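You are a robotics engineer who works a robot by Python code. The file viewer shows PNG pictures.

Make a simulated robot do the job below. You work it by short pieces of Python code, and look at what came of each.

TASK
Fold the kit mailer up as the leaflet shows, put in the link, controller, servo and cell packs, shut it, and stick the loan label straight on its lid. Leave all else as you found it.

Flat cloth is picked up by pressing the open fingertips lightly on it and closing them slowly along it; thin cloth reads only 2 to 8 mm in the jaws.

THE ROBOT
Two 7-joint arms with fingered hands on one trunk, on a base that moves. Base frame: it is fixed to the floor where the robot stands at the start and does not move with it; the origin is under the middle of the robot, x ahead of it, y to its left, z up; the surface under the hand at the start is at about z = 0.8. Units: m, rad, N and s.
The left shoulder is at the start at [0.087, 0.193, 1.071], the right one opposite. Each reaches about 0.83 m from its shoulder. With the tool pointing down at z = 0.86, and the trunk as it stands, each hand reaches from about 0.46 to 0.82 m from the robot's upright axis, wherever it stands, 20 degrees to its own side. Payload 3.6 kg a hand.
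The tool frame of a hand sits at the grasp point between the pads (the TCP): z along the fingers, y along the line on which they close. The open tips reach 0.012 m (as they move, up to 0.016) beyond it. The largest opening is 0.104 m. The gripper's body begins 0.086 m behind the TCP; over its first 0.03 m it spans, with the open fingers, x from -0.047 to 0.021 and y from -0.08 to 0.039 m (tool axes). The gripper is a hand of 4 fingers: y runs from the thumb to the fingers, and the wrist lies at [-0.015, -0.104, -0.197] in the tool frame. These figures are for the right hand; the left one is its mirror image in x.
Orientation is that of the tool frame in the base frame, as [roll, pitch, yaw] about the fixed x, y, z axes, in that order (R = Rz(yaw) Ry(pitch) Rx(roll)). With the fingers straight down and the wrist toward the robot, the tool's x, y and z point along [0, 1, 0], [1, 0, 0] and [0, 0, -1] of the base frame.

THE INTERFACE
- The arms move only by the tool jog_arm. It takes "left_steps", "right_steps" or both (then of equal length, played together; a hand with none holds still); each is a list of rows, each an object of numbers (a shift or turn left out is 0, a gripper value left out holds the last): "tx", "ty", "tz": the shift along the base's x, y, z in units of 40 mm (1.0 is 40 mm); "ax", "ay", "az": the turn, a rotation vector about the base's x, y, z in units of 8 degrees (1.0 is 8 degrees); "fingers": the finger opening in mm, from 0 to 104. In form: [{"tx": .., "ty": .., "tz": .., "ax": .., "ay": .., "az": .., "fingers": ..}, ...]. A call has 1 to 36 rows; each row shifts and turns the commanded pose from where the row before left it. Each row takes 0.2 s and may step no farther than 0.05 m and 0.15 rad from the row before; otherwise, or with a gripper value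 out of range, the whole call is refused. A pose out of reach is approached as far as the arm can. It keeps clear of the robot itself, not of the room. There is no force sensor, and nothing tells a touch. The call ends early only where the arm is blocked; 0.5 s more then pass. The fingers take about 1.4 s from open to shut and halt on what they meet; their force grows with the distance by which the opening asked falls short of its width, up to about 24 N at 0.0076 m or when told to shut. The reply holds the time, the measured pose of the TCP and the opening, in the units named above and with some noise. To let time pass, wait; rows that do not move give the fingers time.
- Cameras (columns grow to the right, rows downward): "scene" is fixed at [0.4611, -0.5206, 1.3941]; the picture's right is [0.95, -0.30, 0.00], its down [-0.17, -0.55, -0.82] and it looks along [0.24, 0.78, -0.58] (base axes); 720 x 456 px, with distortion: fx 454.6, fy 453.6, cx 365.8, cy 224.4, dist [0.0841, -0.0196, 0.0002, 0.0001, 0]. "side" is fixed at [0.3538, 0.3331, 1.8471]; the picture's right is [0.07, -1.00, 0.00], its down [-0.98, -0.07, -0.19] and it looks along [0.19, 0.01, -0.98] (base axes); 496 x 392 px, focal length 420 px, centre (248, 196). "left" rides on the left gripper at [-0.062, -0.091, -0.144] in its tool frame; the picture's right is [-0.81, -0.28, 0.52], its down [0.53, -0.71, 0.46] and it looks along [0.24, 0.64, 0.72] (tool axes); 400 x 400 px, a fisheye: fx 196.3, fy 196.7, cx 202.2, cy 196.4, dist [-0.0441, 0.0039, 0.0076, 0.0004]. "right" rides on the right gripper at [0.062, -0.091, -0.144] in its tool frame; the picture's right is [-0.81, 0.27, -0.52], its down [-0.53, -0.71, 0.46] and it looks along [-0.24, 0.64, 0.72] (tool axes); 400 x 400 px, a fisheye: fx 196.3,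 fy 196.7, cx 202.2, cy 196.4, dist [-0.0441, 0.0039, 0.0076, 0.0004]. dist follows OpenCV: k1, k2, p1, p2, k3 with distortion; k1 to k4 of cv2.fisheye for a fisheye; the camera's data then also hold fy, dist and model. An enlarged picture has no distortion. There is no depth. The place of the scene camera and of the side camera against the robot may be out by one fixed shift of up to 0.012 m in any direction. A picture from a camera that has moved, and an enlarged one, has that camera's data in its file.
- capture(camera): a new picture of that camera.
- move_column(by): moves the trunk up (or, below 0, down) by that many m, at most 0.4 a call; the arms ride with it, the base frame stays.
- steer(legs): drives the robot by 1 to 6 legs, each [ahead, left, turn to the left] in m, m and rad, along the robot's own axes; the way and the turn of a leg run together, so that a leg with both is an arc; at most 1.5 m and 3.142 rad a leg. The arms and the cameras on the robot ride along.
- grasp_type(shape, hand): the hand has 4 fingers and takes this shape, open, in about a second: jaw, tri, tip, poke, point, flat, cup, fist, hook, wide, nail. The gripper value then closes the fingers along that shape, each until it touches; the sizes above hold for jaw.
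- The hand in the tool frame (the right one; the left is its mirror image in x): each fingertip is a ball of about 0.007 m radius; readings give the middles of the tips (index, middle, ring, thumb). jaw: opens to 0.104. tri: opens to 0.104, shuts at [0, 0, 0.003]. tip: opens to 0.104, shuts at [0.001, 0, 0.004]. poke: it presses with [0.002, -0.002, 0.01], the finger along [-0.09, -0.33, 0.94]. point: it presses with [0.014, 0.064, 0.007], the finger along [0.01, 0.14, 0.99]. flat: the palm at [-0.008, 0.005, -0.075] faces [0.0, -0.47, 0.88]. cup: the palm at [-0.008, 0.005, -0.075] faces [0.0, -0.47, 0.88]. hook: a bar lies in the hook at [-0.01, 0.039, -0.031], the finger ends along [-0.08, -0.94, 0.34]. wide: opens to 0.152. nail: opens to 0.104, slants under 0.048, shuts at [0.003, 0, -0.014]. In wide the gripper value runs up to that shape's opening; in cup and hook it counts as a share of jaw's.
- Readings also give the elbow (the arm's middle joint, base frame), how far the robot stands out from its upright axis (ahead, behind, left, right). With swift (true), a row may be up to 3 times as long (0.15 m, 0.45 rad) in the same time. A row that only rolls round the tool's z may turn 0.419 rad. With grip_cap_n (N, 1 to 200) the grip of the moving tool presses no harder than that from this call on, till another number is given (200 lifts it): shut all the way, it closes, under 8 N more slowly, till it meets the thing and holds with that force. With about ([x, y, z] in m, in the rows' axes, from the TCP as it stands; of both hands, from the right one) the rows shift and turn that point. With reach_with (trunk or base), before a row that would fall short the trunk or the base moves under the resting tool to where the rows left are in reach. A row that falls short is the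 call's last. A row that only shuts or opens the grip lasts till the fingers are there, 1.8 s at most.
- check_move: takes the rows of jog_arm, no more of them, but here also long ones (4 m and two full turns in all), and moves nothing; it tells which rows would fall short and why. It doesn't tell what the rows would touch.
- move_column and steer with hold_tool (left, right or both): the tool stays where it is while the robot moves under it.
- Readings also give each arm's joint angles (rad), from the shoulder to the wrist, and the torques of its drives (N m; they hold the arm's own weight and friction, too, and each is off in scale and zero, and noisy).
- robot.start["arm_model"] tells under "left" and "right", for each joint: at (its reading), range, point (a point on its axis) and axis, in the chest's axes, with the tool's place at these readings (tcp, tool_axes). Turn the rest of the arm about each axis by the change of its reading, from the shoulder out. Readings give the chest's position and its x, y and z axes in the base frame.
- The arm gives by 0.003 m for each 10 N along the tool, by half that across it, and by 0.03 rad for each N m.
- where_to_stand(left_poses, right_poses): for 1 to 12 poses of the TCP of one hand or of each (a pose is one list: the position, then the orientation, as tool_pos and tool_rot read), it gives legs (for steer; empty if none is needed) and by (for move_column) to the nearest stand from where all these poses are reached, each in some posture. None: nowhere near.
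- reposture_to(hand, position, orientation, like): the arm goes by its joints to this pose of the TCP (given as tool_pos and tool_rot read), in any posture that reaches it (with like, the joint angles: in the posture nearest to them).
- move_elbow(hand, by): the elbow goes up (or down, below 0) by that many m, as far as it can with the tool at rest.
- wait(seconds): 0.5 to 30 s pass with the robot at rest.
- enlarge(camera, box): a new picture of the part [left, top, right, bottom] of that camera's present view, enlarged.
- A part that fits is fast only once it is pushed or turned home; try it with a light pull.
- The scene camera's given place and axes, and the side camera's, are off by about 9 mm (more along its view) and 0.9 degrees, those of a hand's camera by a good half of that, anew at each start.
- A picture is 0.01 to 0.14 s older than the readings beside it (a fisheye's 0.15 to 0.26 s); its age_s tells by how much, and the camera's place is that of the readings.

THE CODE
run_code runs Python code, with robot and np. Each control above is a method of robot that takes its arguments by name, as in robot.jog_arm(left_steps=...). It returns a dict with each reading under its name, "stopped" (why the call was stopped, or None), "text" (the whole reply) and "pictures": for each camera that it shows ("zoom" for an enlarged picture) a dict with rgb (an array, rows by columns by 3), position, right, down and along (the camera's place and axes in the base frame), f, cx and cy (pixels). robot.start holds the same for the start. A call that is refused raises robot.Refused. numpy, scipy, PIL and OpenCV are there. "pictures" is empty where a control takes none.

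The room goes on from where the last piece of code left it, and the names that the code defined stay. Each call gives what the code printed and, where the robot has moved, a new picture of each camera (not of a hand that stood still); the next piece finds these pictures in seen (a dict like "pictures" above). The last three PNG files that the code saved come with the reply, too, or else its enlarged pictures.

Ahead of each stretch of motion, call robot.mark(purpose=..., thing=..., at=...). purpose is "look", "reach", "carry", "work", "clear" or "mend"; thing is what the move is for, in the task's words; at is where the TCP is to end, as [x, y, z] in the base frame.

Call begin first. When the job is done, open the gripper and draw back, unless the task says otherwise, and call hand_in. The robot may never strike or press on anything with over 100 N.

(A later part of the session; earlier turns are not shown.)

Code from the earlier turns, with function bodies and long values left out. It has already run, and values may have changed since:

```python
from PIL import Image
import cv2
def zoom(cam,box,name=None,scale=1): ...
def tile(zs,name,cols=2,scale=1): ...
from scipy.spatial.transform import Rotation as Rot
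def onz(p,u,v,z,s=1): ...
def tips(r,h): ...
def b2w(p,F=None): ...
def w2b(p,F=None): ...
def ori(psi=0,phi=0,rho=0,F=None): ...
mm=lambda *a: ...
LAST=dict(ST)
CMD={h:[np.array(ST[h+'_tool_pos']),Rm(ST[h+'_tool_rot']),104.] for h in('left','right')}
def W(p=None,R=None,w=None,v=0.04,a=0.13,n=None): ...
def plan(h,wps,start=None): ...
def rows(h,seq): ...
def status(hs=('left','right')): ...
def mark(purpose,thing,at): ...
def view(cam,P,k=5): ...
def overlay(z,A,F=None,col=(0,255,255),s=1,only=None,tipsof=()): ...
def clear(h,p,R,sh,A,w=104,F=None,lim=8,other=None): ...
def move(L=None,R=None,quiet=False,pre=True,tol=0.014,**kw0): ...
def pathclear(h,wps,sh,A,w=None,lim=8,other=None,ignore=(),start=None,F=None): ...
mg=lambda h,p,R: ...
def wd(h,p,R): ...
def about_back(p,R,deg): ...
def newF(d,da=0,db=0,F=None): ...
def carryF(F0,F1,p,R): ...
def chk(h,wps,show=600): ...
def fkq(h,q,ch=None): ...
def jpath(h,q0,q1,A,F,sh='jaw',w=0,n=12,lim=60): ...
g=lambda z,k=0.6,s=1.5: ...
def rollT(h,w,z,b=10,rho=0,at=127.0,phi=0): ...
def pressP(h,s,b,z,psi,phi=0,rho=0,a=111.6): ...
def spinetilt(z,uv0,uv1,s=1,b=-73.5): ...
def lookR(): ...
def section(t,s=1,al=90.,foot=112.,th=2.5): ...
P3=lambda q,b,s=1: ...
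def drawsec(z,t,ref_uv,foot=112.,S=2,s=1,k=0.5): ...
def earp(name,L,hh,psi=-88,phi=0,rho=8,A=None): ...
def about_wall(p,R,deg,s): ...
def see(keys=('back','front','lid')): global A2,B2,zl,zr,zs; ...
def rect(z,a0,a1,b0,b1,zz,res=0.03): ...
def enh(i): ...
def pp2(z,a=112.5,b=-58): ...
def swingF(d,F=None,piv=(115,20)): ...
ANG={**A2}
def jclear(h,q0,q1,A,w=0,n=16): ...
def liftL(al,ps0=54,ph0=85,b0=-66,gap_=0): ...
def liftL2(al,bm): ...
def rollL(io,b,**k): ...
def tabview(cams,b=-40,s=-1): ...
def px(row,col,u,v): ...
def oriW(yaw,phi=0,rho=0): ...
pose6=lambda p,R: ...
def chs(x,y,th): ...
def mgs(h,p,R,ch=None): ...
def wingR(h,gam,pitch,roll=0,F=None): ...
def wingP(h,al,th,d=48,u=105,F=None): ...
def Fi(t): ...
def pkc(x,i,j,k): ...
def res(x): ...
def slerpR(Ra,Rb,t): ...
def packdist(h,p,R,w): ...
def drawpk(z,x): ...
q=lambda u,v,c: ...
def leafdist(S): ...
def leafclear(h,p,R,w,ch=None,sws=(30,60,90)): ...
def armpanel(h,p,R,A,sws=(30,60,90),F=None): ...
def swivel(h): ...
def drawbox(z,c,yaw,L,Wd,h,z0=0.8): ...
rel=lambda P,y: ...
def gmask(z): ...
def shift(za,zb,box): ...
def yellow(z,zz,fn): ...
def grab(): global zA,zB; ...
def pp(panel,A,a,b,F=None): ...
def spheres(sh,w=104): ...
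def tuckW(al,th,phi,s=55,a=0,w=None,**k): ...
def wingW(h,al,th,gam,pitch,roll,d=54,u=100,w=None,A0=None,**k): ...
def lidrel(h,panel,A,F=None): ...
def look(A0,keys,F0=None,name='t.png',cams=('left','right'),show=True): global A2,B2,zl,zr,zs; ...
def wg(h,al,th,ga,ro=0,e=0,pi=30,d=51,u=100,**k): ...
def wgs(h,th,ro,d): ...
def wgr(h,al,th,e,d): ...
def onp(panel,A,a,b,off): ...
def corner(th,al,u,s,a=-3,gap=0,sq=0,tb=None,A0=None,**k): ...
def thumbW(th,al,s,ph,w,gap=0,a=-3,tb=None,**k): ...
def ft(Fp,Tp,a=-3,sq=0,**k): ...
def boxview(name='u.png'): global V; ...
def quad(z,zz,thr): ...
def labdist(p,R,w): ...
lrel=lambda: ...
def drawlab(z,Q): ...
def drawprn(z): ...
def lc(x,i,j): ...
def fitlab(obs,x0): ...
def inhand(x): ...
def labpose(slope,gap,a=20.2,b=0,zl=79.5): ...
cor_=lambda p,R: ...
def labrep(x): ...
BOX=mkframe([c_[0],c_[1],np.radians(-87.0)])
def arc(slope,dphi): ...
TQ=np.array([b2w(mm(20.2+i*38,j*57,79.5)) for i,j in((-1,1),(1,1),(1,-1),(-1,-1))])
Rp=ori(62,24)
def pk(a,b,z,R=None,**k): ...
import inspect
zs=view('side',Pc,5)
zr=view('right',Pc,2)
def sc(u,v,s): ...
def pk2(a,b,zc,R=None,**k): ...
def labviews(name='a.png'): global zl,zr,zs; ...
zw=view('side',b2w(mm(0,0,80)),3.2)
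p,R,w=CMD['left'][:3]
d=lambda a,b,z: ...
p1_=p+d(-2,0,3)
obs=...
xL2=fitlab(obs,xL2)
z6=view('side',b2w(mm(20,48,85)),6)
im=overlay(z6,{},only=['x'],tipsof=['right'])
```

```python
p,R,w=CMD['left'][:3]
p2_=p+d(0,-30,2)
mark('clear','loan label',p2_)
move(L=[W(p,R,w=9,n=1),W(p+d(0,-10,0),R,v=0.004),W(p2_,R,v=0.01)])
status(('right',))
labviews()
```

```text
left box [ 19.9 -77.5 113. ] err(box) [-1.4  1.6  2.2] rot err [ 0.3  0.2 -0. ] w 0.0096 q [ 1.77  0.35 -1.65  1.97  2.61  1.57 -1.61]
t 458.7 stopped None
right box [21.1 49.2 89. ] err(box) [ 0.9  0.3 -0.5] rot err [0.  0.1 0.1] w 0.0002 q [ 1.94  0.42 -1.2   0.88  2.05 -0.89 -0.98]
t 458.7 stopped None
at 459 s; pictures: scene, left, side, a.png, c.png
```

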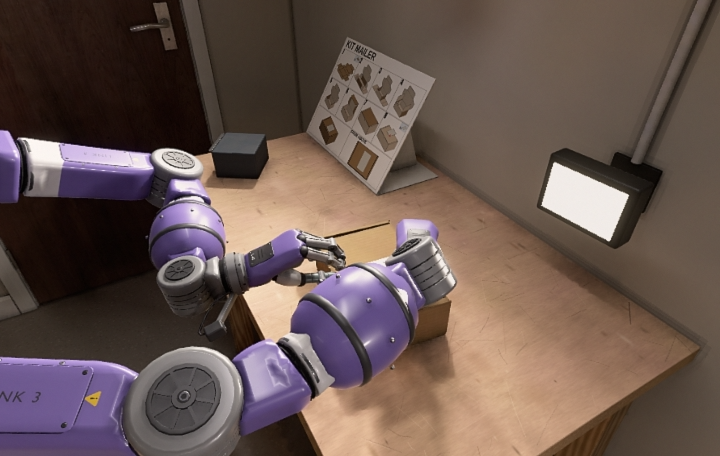

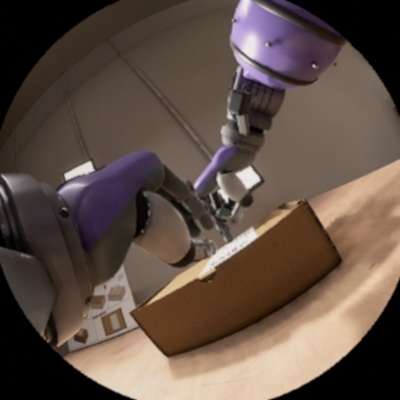

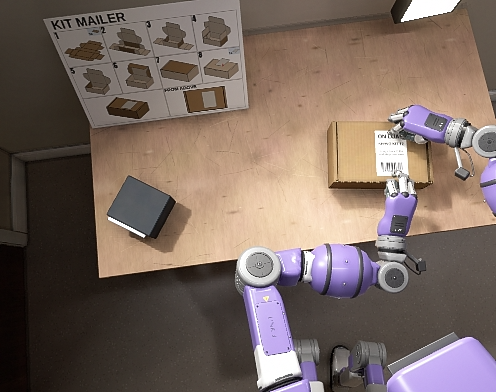

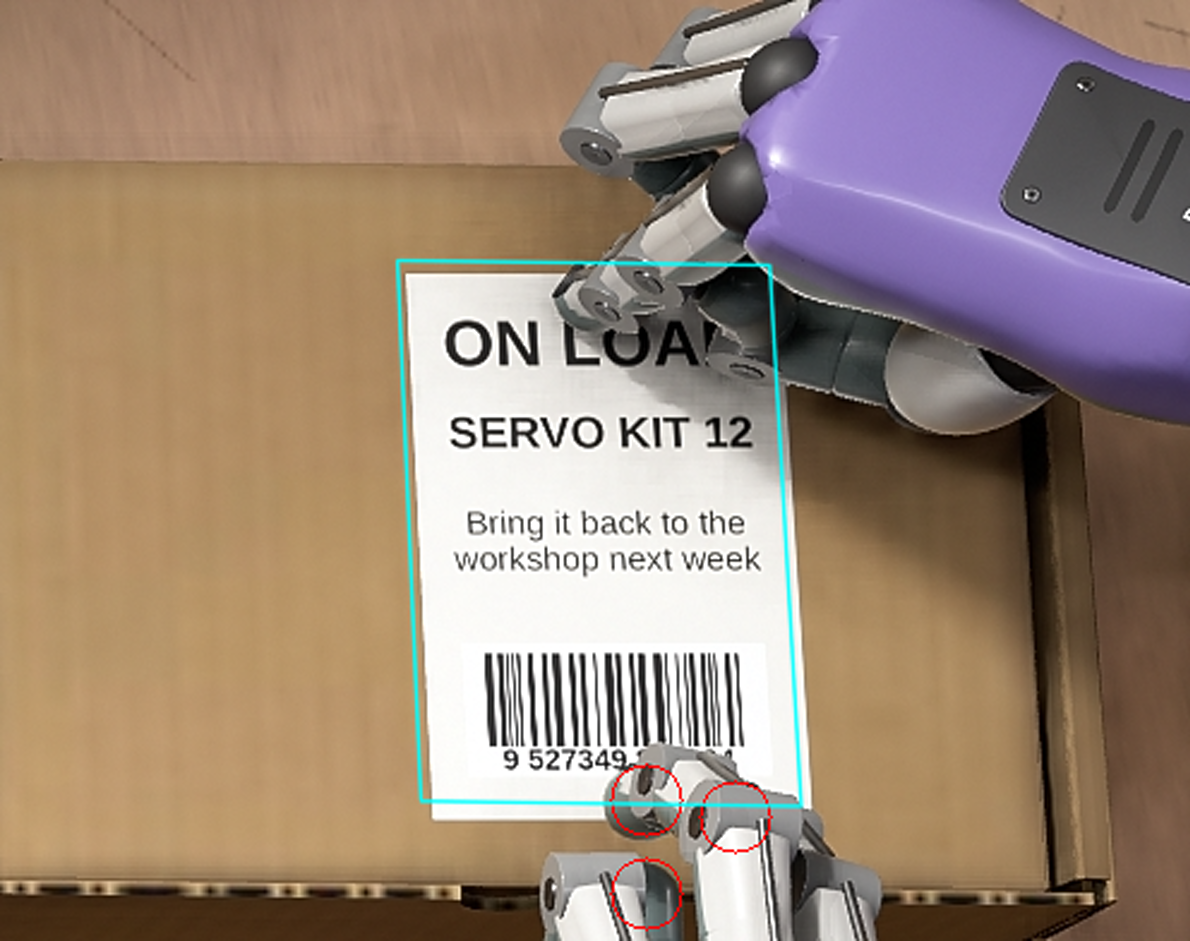

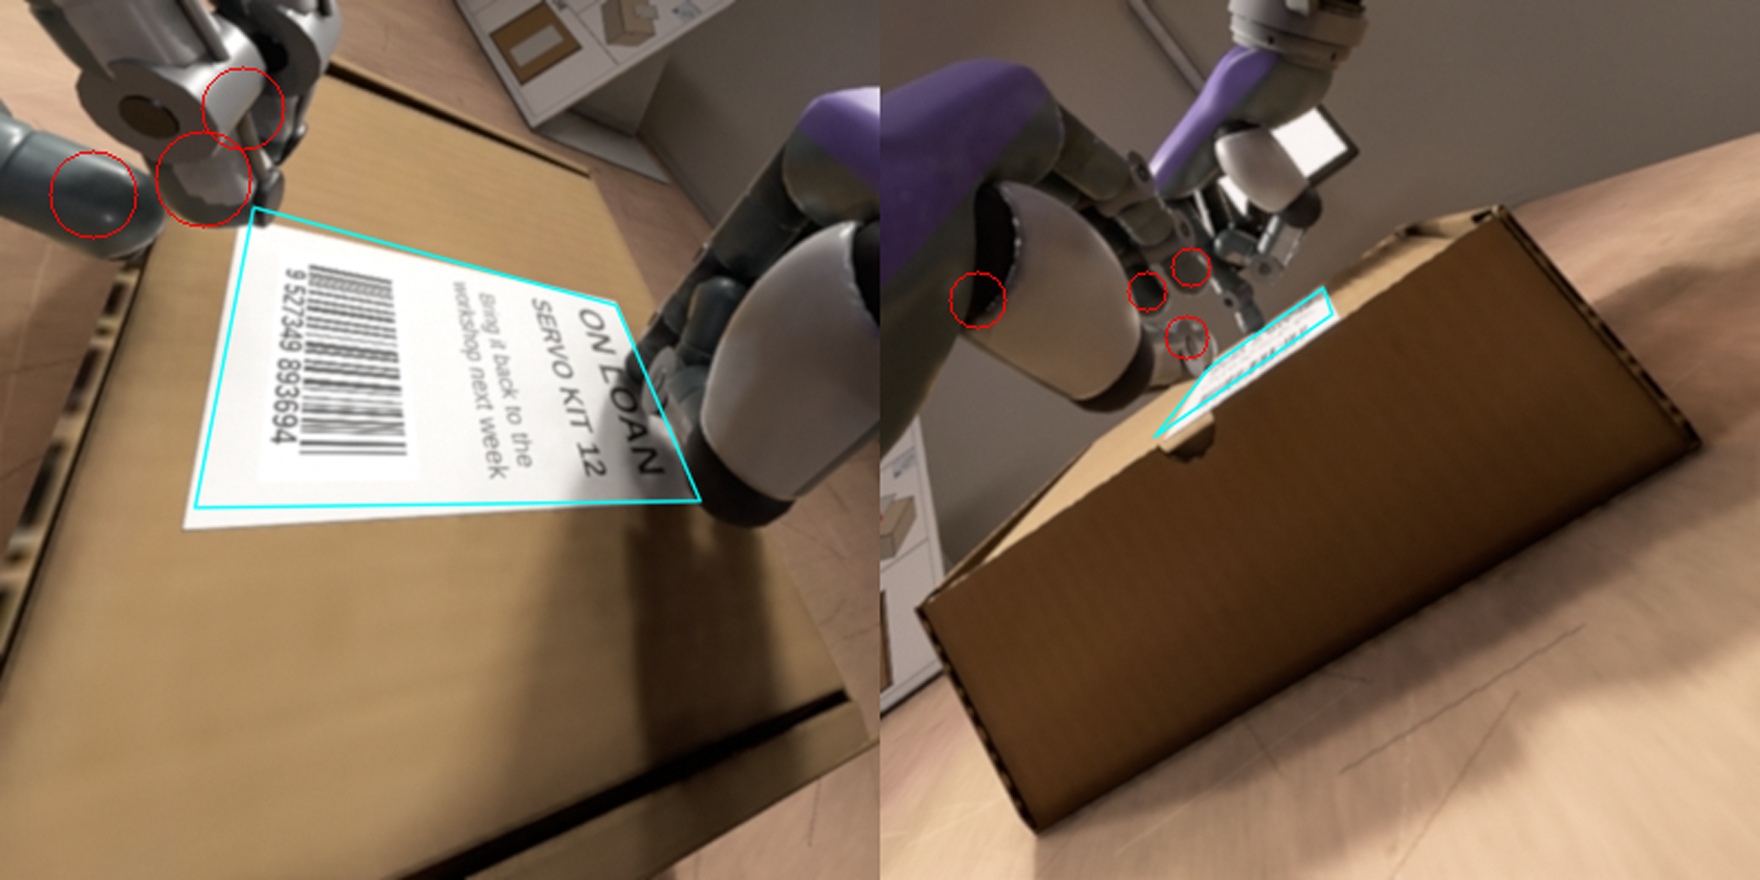

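```python
obs=[(zs,sc(405,273,2.4),(-1,1)),(zs,sc(433,820,2.4),(-1,-1)),(zr,sc(183,529,2.2),(1,-1)),(zr,sc(609,304,2.2),(-1,1))]
xL3=fitlab(obs,np.r_[b2w(mm(22,-3,79.5)),Rot.from_matrix(BOX[1]).as_rotvec()]);labrep(xL3)
for nm,uv in dict(FL=(405,273),NL=(433,820),N2=(600,821),F2=(550,273),Rm=(790,420),Rn=(811,790)).items():
    print(nm,(w2b(onz(zs,*sc(*uv,2.4),0.8795))*1000).round(1))
print([(w2b(np.array(t))*1000).round(1) for t in tips(LAST,'right')][0],LAST['right_fingertips'][0])
zz=zoom('side',[160,60,260,139]);z2=zoom('side',[60,0,260,158])
tile([zz,z2],'a.png',2,2)
```

```text
res 0.9
yaw,pitch,roll [ 1.49  2.97 -4.92] far [-16.7  54.1  79.8] [59.  55.7 86.4] near mid [ 24.2 -58.9  77.2]
FL [-16.3  54.3  79.5]
NL [-15.5 -60.9  79.5]
N2 [ 17.9 -60.7  79.5]
F2 [13.3 54.6 79.5]
Rm [60.6 23.8 79.5]
Rn [ 60.4 -53.7  79.5]
[20.6 45.9 86.5] [0.0032, -0.002, 0.0018]
at 459 s; pictures: a.png
```

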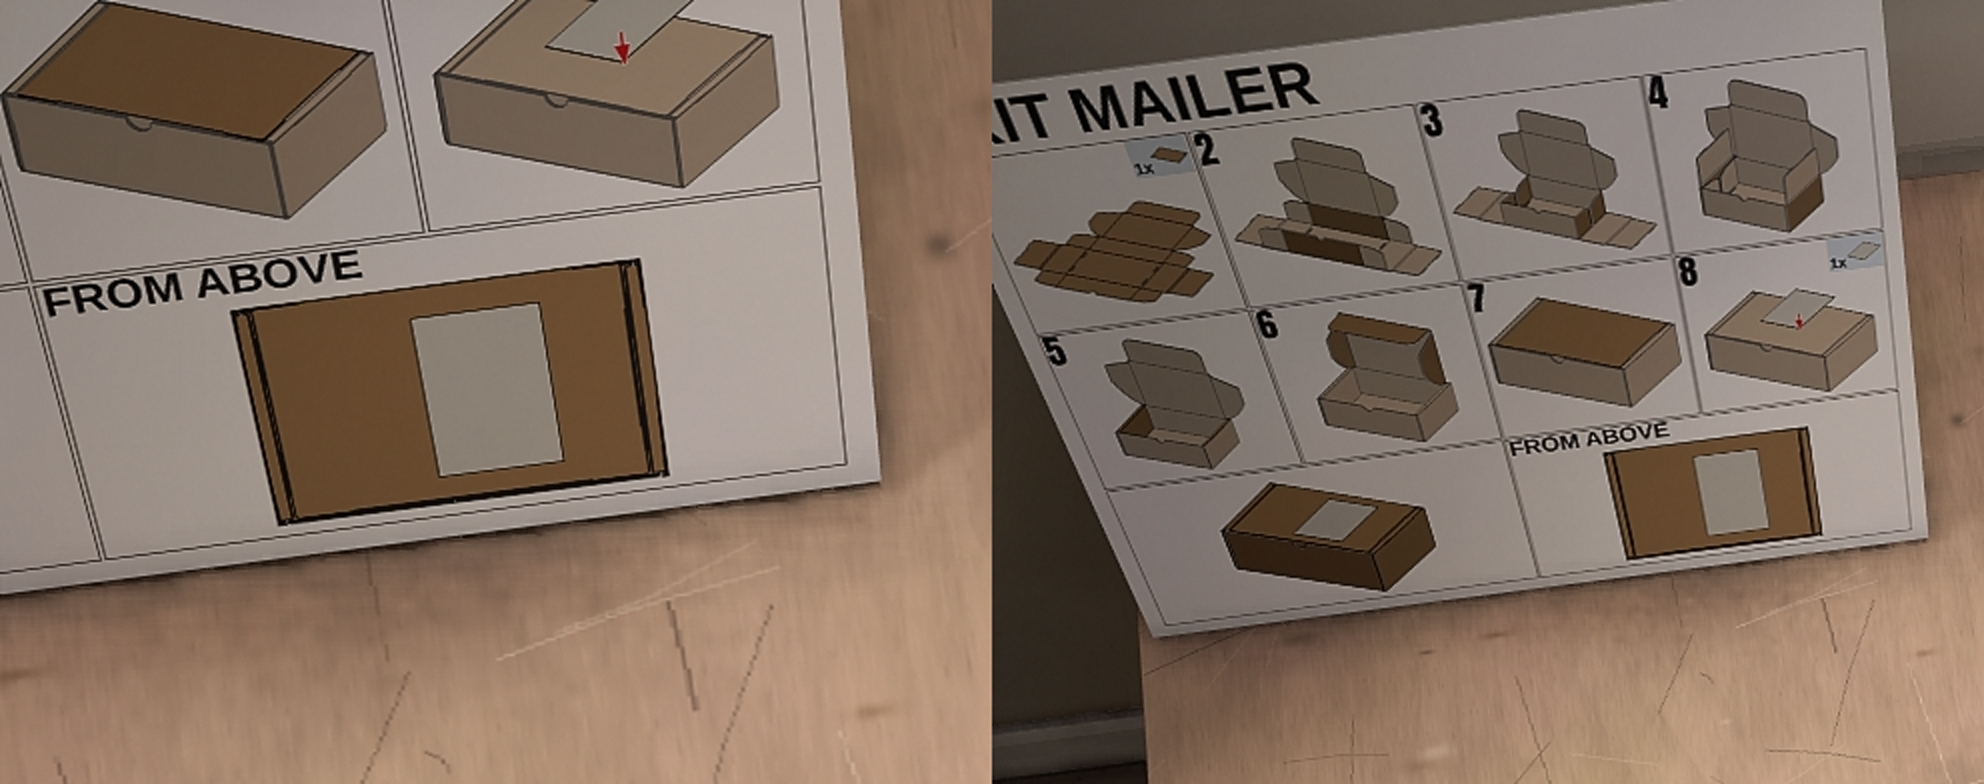

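```python
Rh=ori(-8,28)
thumbL=np.array([0,-0.008,0.003])
def hk(a,b,zc,R=Rh,**k): return W(b2w(mm(a,b,zc))-R@thumbL,R,**k)
wl=[hk(-30,-55,112,R=slerpR(CMD['left'][1],Rh,0.55),w=4,v=0.03),hk(-68,-15,97,w=0,v=0.03),hk(-68,-15,83,v=0.007)]
pathclear('left',wl[:2],'tri',ANG,lim=12)
print(clear('left',wl[2]['p'],Rh,'tri',ANG,w=0,lim=12))
chk('left',wl,300)
path=[(20,46),(22,-3),(22,-52),(-8,-52),(-8,46),(7,46),(7,-52),(37,-52),(37,46),(52,46),(52,-52)]
chk('right',[pk2(a,b,84) for a,b in path],300)
for a,b in [(-8,46),(-8,-15),(-8,-52),(52,46),(52,-52)]:
    w_=pk2(a,b,84);print(a,b,round(wd('right',w_['p'],Rp),3),mg('right',w_['p'],Rp),clear('left',wl[2]['p'],Rh,'tri',ANG,w=0,lim=-20,other=('right',w_['p'],Rp,'jaw',0)))
print(wd('left',wl[2]['p'],Rh))
```

```text
left worst {'lid': (10.5, (3,), 4)}
{('lid', 0): 3.0, ('lid', 1): 2.1, ('lid', 3): -3.5, ('lid', 13): -1.3}
left hand would fall short: row 2, 3 (row 2: joint 5, 7 at its end (1 is at the shoulder); short by 0.031 m and 0.122 rad; another posture of the arm reaches the last pose; with reach_with the robot looks for a place from which the rows are in reach)
left 
every row is in reach
right 
-8 46 0.567 0.78 {}
-8 -15 0.506 0.99 {('hand', 10, 10): 23.9}
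-8 -52 0.469 0.96 {}
52 46 0.57 0.83 {}
52 -52 0.473 0.98 {}
0.40959828558116146
at 459 s; pictures: scene, side
```

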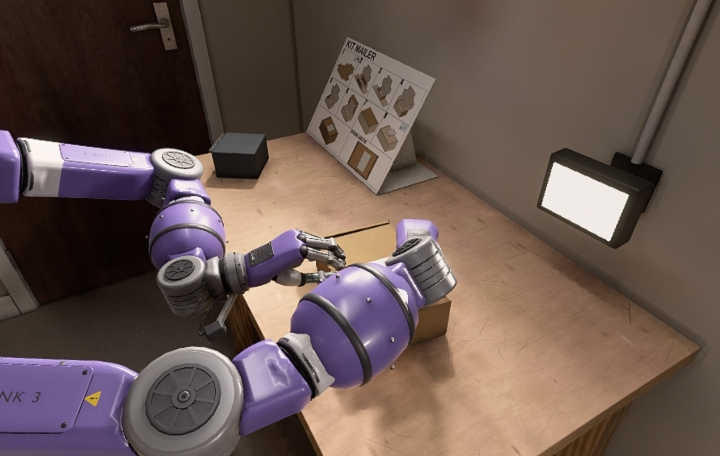

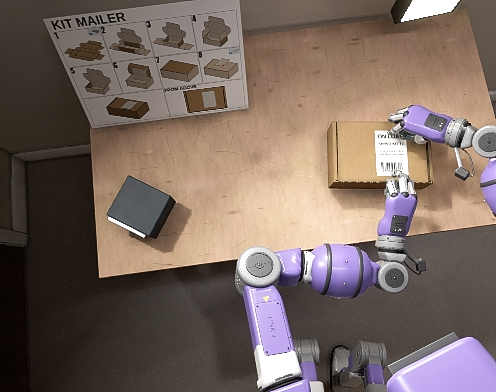

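```python
for psi,phi in [(-20,30),(-30,30),(-40,30),(-25,38),(-15,42),(-35,38),(-45,25)]:
    Rh=ori(psi,phi)
    wl=[hk(-30,-55,114,R=slerpR(CMD['left'][1],Rh,0.55),w=4,v=0.03),hk(-70,-15,99,R=Rh,w=0,v=0.03),hk(-70,-15,83,R=Rh,v=0.007)]
    print(psi,phi,end=' ');chk('left',wl,130)
    print('   ',clear('left',wl[2]['p'],Rh,'tri',ANG,w=0,lim=12),[clear('left',wl[2]['p'],Rh,'tri',ANG,w=0,lim=-20,other=('right',pk2(-8,b,84)['p'],Rp,'jaw',0)) for b in(-40,-15,10)])
```

```text
-20 30 left hand would fall short: row 1, 2, 3 (row 1: joint 5 at its end (1 is at the shoulder); short by 0.015 m and 0.07 rad; another 
    {('lid', 0): 3.5, ('lid', 1): 2.6, ('lid', 3): -3.5, ('lid', 13): -1.7} [{('hand', 10, 11): 29.6}, {('hand', 10, 10): 23.3}, {('hand', 10, 10): 25.7}]
-30 30 left hand would fall short: row 1, 2, 3 (row 1: joint 5 at its end (1 is at the shoulder); short by 0.018 m and 0.105 rad; another
    {('lid', 0): 3.5, ('lid', 1): 2.6, ('lid', 3): -3.5, ('lid', 13): -1.7} [{('hand', 10, 11): 27.7}, {('hand', 10, 10): 21.7}, {('hand', 10, 10): 25.4}]
-40 30 left hand would fall short: row 1, 2, 3 (row 1: joint 5 at its end (1 is at the shoulder); short by 0.023 m and 0.175 rad; another
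    {('lid', 0): 3.5, ('lid', 1): 2.6, ('lid', 3): -3.5, ('lid', 13): -1.7} [{('hand', 10, 11): 26.2}, {('hand', 10, 10): 20.4}, {('hand', 10, 10): 25.7}]
-25 38 left hand would fall short: row 1, 2, 3 (row 1: joint 5 at its end (1 is at the shoulder); short by 0.008 m and 0.035 rad; another
    {('lid', 0): 5.3, ('lid', 1): 4.5, ('lid', 3): -3.4, ('lid', 13): -3.3} [{('hand', 10, 11): 29.3}, {('hand', 10, 10): 23.5}, {('hand', 10, 10): 28.2}]
-15 42 left hand would fall short: row 2, 3 (row 2: joint 5 at its end (1 is at the shoulder); short by 0.047 m and 0.122 rad; another po
    {('lid', 0): 6.1, ('lid', 1): 5.3, ('lid', 3): -3.4, ('lid', 13): -4.1} [{}, {('hand', 10, 10): 25.0}, {('hand', 10, 10): 29.4}]
-35 38 left hand would fall short: row 1, 2, 3 (row 1: joint 5 at its end (1 is at the shoulder); short by 0.014 m and 0.087 rad; another
    {('lid', 0): 5.3, ('lid', 1): 4.5, ('lid', 3): -3.4, ('lid', 13): -3.3} [{('hand', 10, 11): 28.1}, {('hand', 10, 10): 22.7}, {('hand', 10, 10): 28.6}]
-45 25 left hand would fall short: row 1, 2, 3 (row 1: joint 5 at its end (1 is at the shoulder); short by 0.027 m and 0.227 rad; another
    {('lid', 0): 2.3, ('lid', 1): 1.4, ('lid', 3): -3.5, ('lid', 13): -0.8} [{('hand', 10, 11): 24.2}, {('hand', 10, 10): 18.4}, {('hand', 10, 10): 24.0}]
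at 459 s; pictures: scene, side
```

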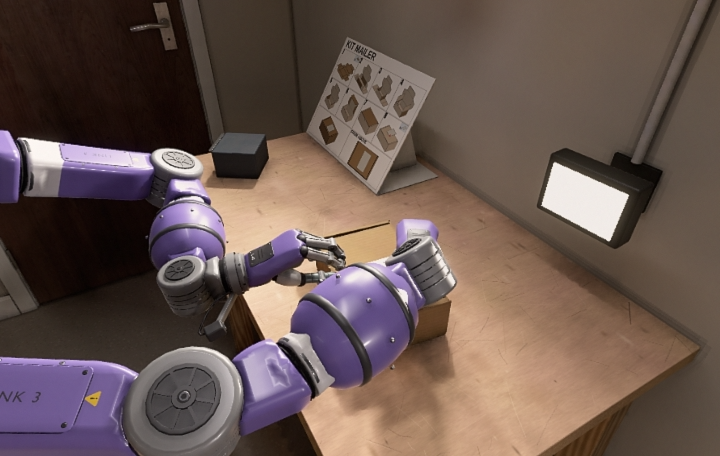

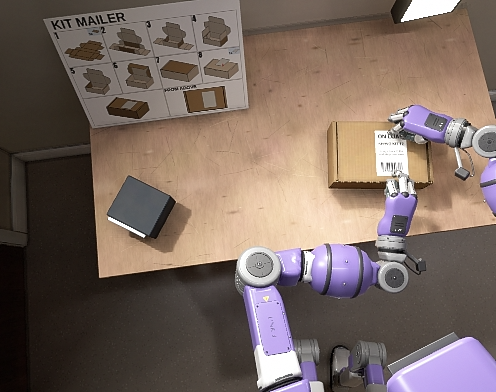

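```python
p,R,w=CMD['left'][:3]
for tgt,Rr in [((-60,-130,190),R),((-90,-110,200),R),((-40,-140,200),ori(0,68)),((-100,-120,210),ori(0,72)),((-120,-100,220),ori(5,75))]:
    wl=[W(p+d(-5,-18,18),R,v=0.03),W(b2w(mm(*tgt)),Rr,w=70)]
    print(tgt,round(wd('left',wl[-1]['p'],Rr),3),end=' ');chk('left',wl,130);pathclear('left',wl,'tri',ANG,lim=15)
```

```text
(-60, -130, 190) 0.272 every row is in reach
left 
left worst {}
(-90, -110, 200) 0.274 every row is in reach
left 
left worst {}
(-40, -140, 200) 0.291 every row is in reach
left 
left worst {}
(-100, -120, 210) 0.281 every row is in reach
left 
left worst {}
(-120, -100, 220) 0.3 every row is in reach
left 
left worst {}
at 459 s; pictures: scene, side
```

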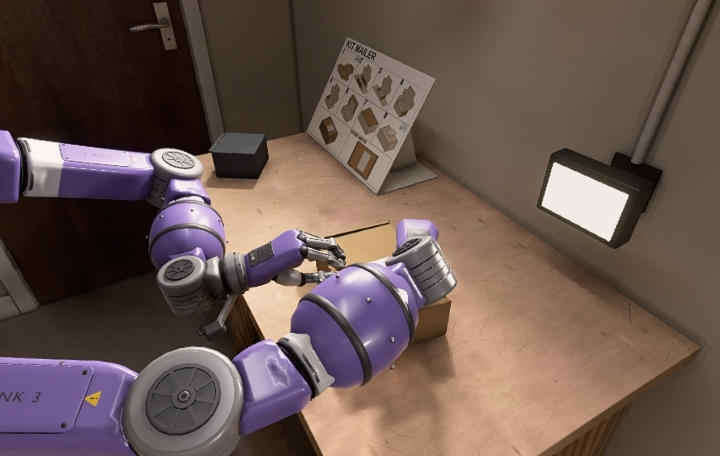

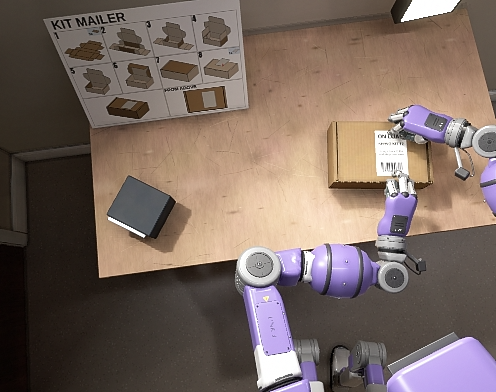

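```python
wl=[W(p+d(-5,-18,18),R,v=0.03),W(b2w(mm(-120,-100,220)),ori(5,75),w=104)]
wr=[pk2(18.6,47.3,82.5,v=0.0025)]
mark('work','loan label',wr[-1]['p'])
move(L=wl,R=wr)
print([(w2b(np.array(t))*1000).round(1) for t in tips(LAST,'right')][0],LAST['right_fingertips'][0],LAST['right_joint torques'])
labviews()
```

```text
left box [-121.6 -100.6  219.4] err(box) [-1.6 -0.6 -0.6] rot err [ 0.2  0.2 -0.3] w 0.0987 q [ 1.79  0.72 -1.57  2.3   2.38  1.66 -1.61]
right box [21.8 48.5 89.3] err(box) [ 1.2 -0.4  4.3] rot err [0.2 0.4 0.1] w 0.0002 q [ 1.94  0.42 -1.2   0.88  2.05 -0.88 -0.98]
t 461.2 stopped None
[16.9 49.2 86.9] [0.0017, 0.0032, 0.0041] [15.22, 0.21, 4.7, 1.78, 0.07, 0.47, -0.08]
at 461 s; pictures: scene, left, side, a.png, c.png
```

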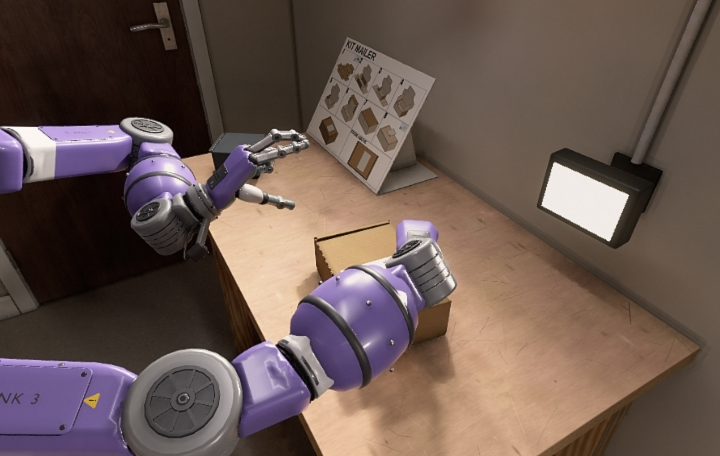

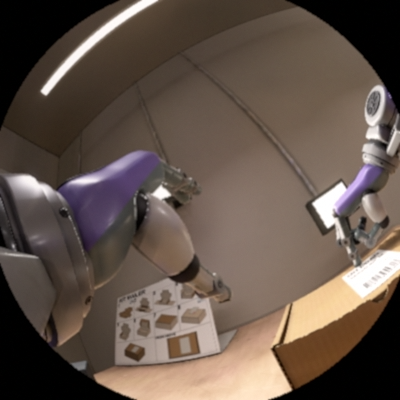

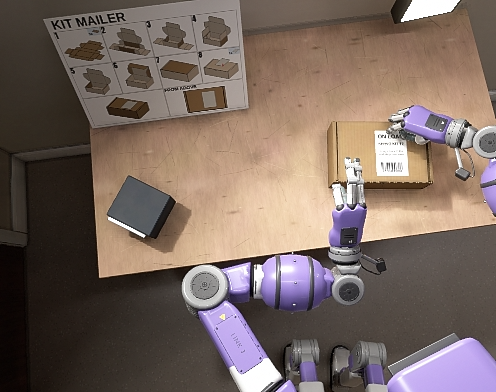

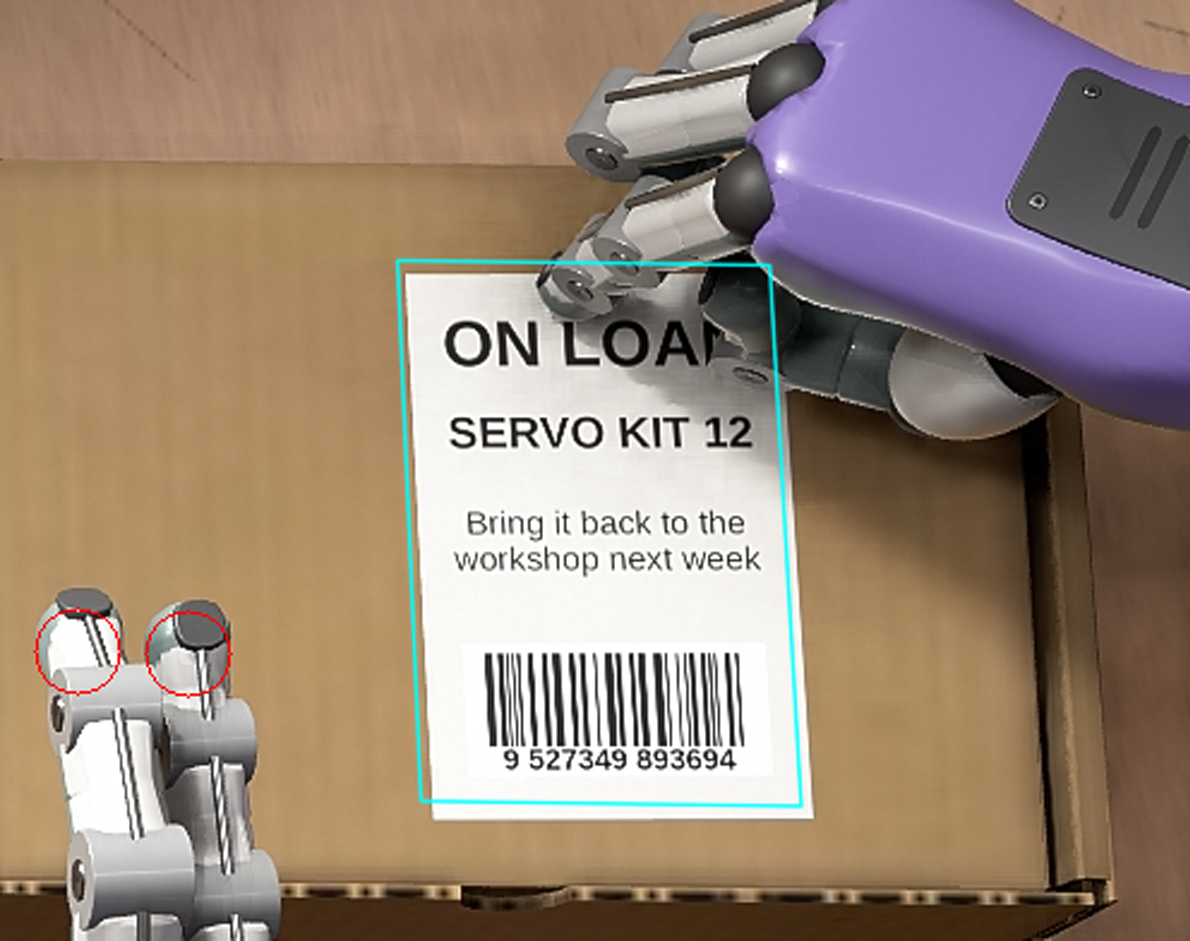

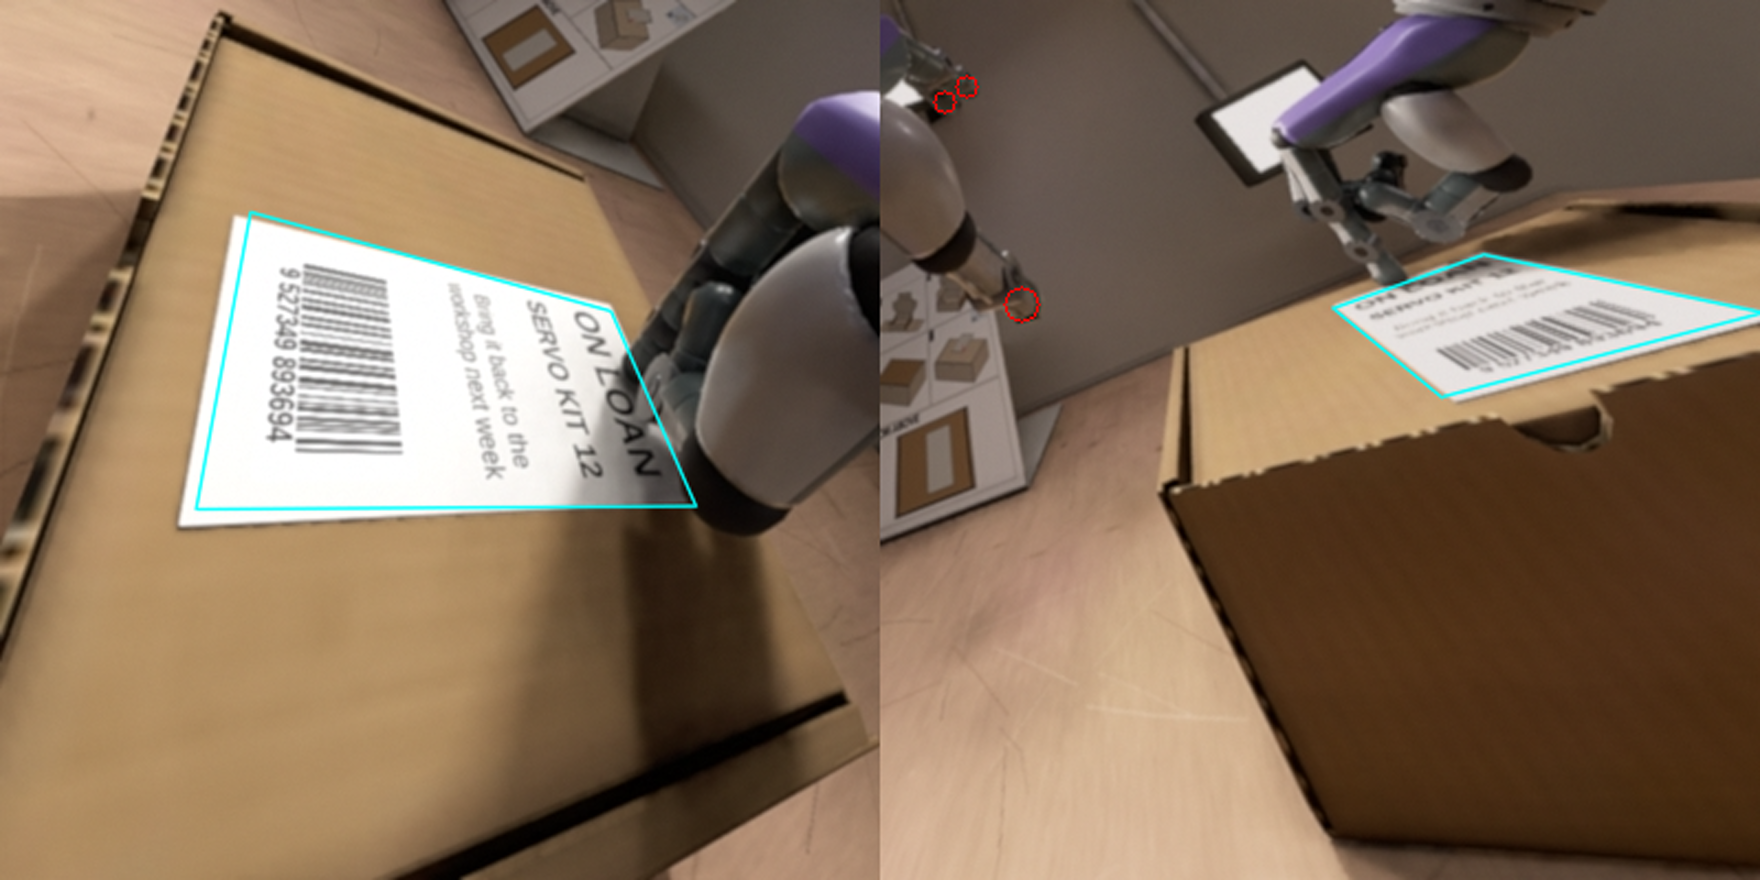

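```python
def dab(a,b,zc=81,hold=2): return [pk2(a,b,92,v=0.03),pk2(a,b,zc,v=0.006),pk2(a,b,zc,n=hold)]
wr=[pk2(19,46,92,v=0.012)]+dab(23,-4)
mark('work','loan label',wr[-1]['p'])
move(R=wr)
print([(w2b(np.array(t))*1000).round(1) for t in tips(LAST,'right')][0],LAST['right_fingertips'][0],LAST['right_joint torques'])
wr=[pk2(23,-4,92,v=0.012)]+dab(23,-52)
mark('work','loan label',wr[-1]['p'])
move(R=wr)
print([(w2b(np.array(t))*1000).round(1) for t in tips(LAST,'right')][0],LAST['right_fingertips'][0],LAST['right_joint torques'])
labviews()
```

```text
right box [24.4 -1.  87.1] err(box) [-0.6  1.4  3.6] rot err [ 0.2  0.4 -0. ] w 0.0002 q [ 1.91  0.62 -1.28  1.27  2.   -0.74 -0.78]
t 463.1 stopped None
[22.2 -3.1 84. ] [0.0029, -0.0004, 0.0032] [14.19, 1.28, 5.73, 1.13, -0.01, 0.18, -0.04]
right box [ 26.2 -49.   86.9] err(box) [1.2 1.4 3.4] rot err [0.  0.3 0.1] w 0.0002 q [ 1.92  0.77 -1.36  1.55  1.93 -0.64 -0.62]
t 464.6 stopped None
[ 23.9 -50.7  83.7] [0.0026, -0.0002, 0.0034] [14.36, 0.71, 7.3, 1.04, 0.32, 0.54, 0.02]
at 465 s; pictures: scene, right, side, a.png, c.png
```

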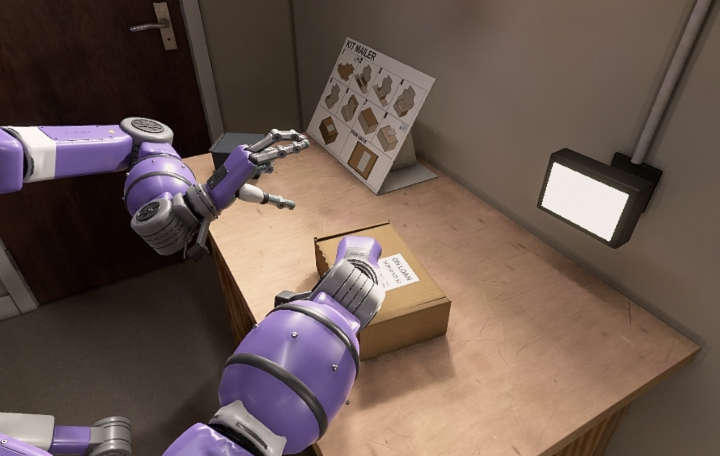

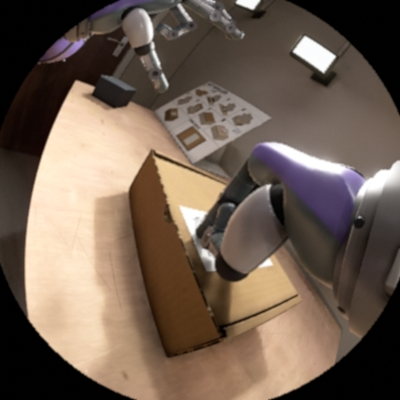

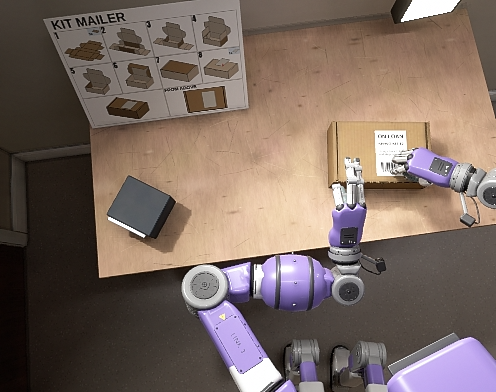

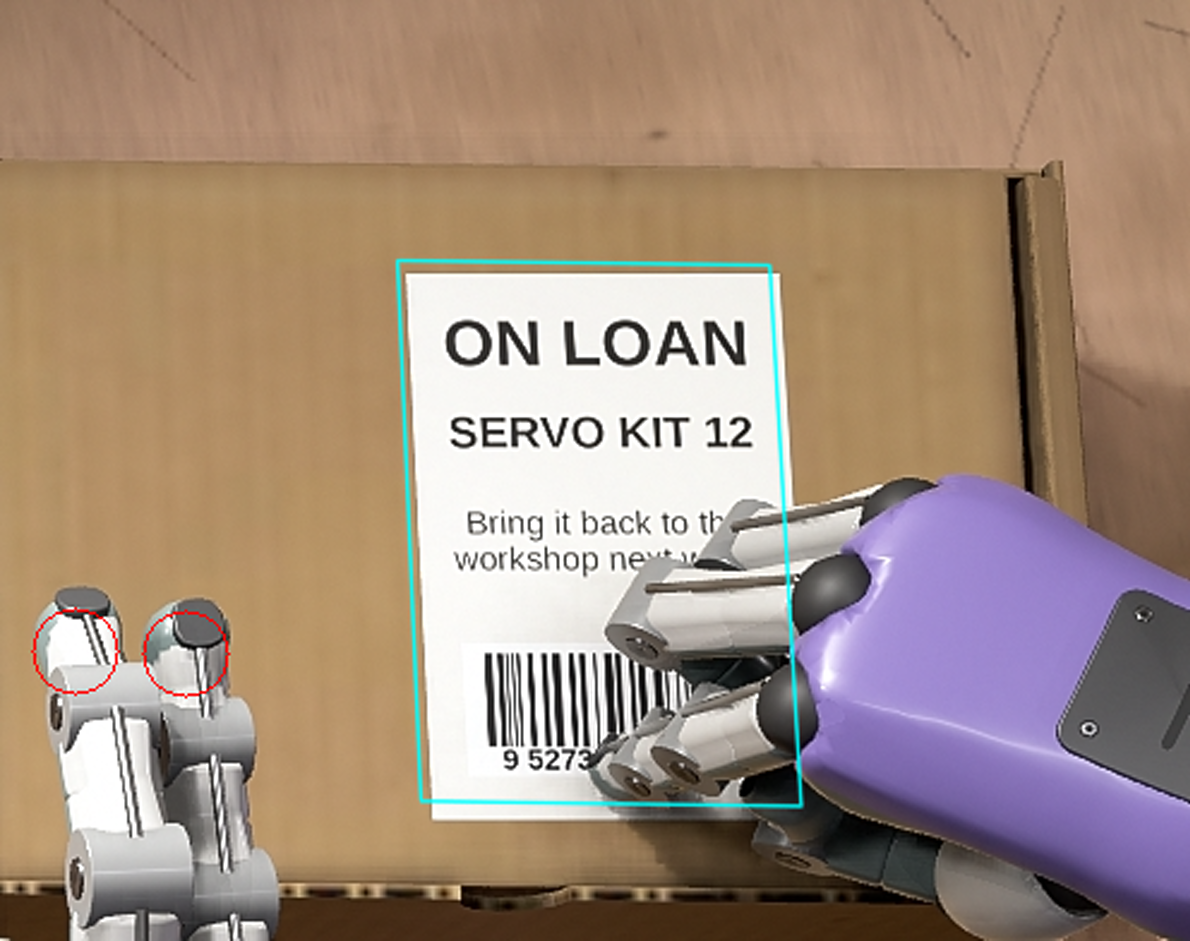

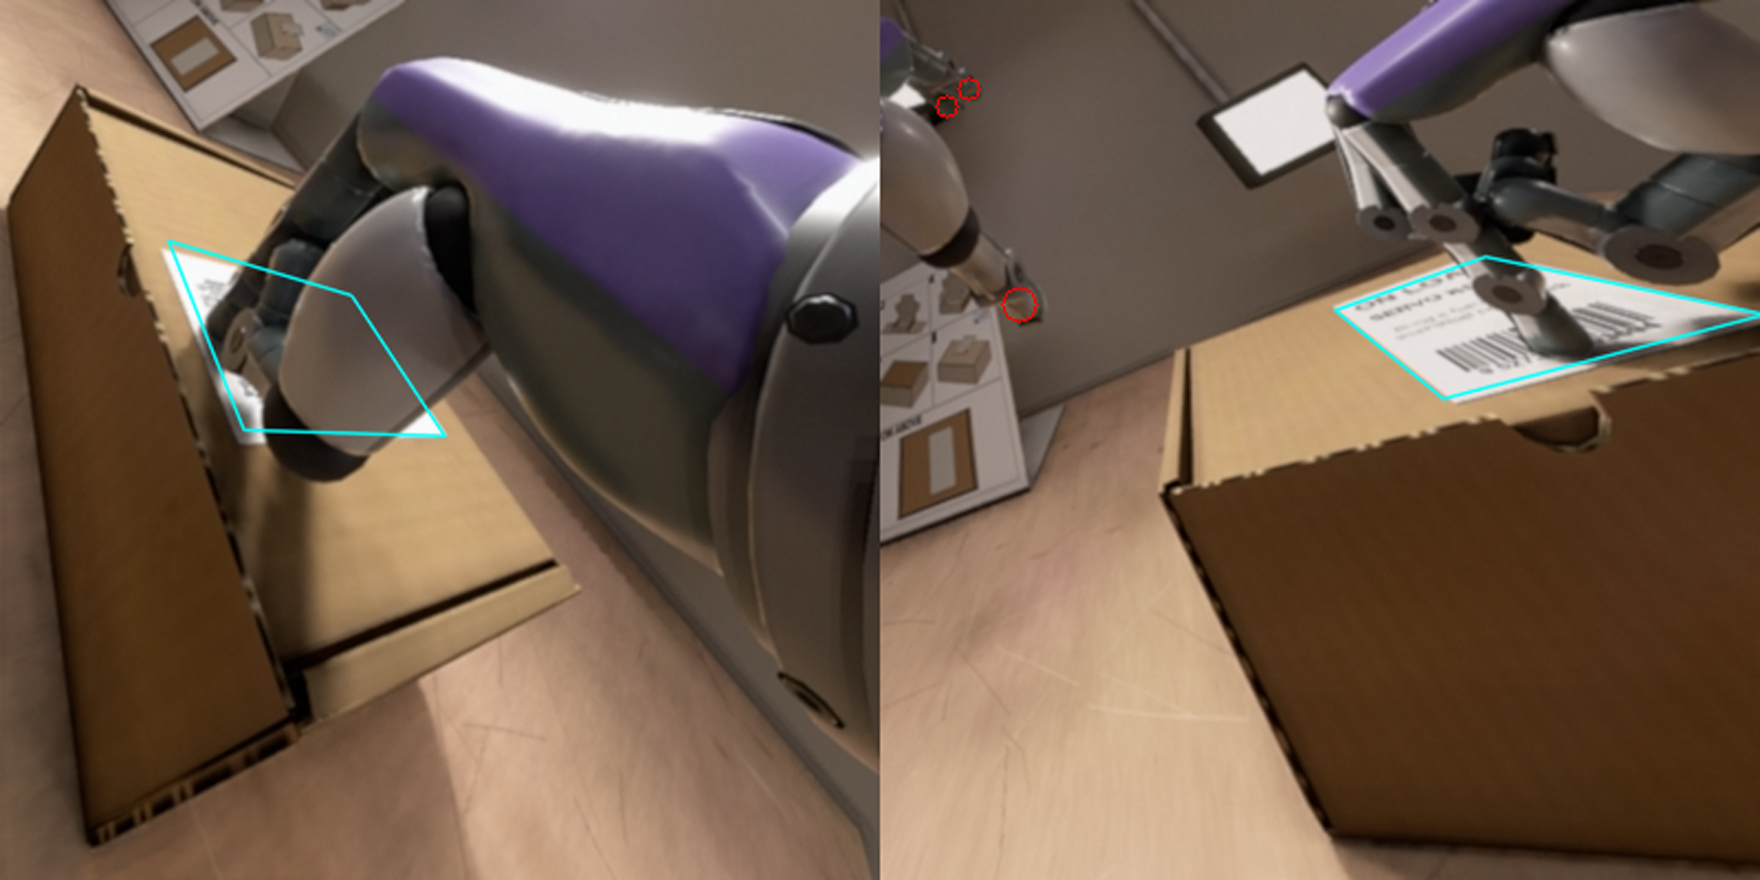

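```python
ref=zs
wr=[pk2(22.5,-42,82,v=0.005)]
mark('work','loan label',wr[-1]['p'])
move(R=wr)
print([(w2b(np.array(t))*1000).round(1) for t in tips(LAST,'right')][0],LAST['right_fingertips'][0],LAST['right_joint torques'])
labviews()
```

```text
right box [ 26.1 -39.9  87.1] err(box) [1.6 0.4 2.6] rot err [0.  0.3 0.2] w 0.0002 q [ 1.92  0.74 -1.34  1.49  1.94 -0.66 -0.65]
t 465.7 stopped None
[ 23.8 -41.7  83.9] [0.0026, -0.0002, 0.0034] [14.07, 1.03, 6.94, 0.54, -0.04, 0.75, -0.05]
at 466 s; pictures: scene, right, side, a.png, c.png
```

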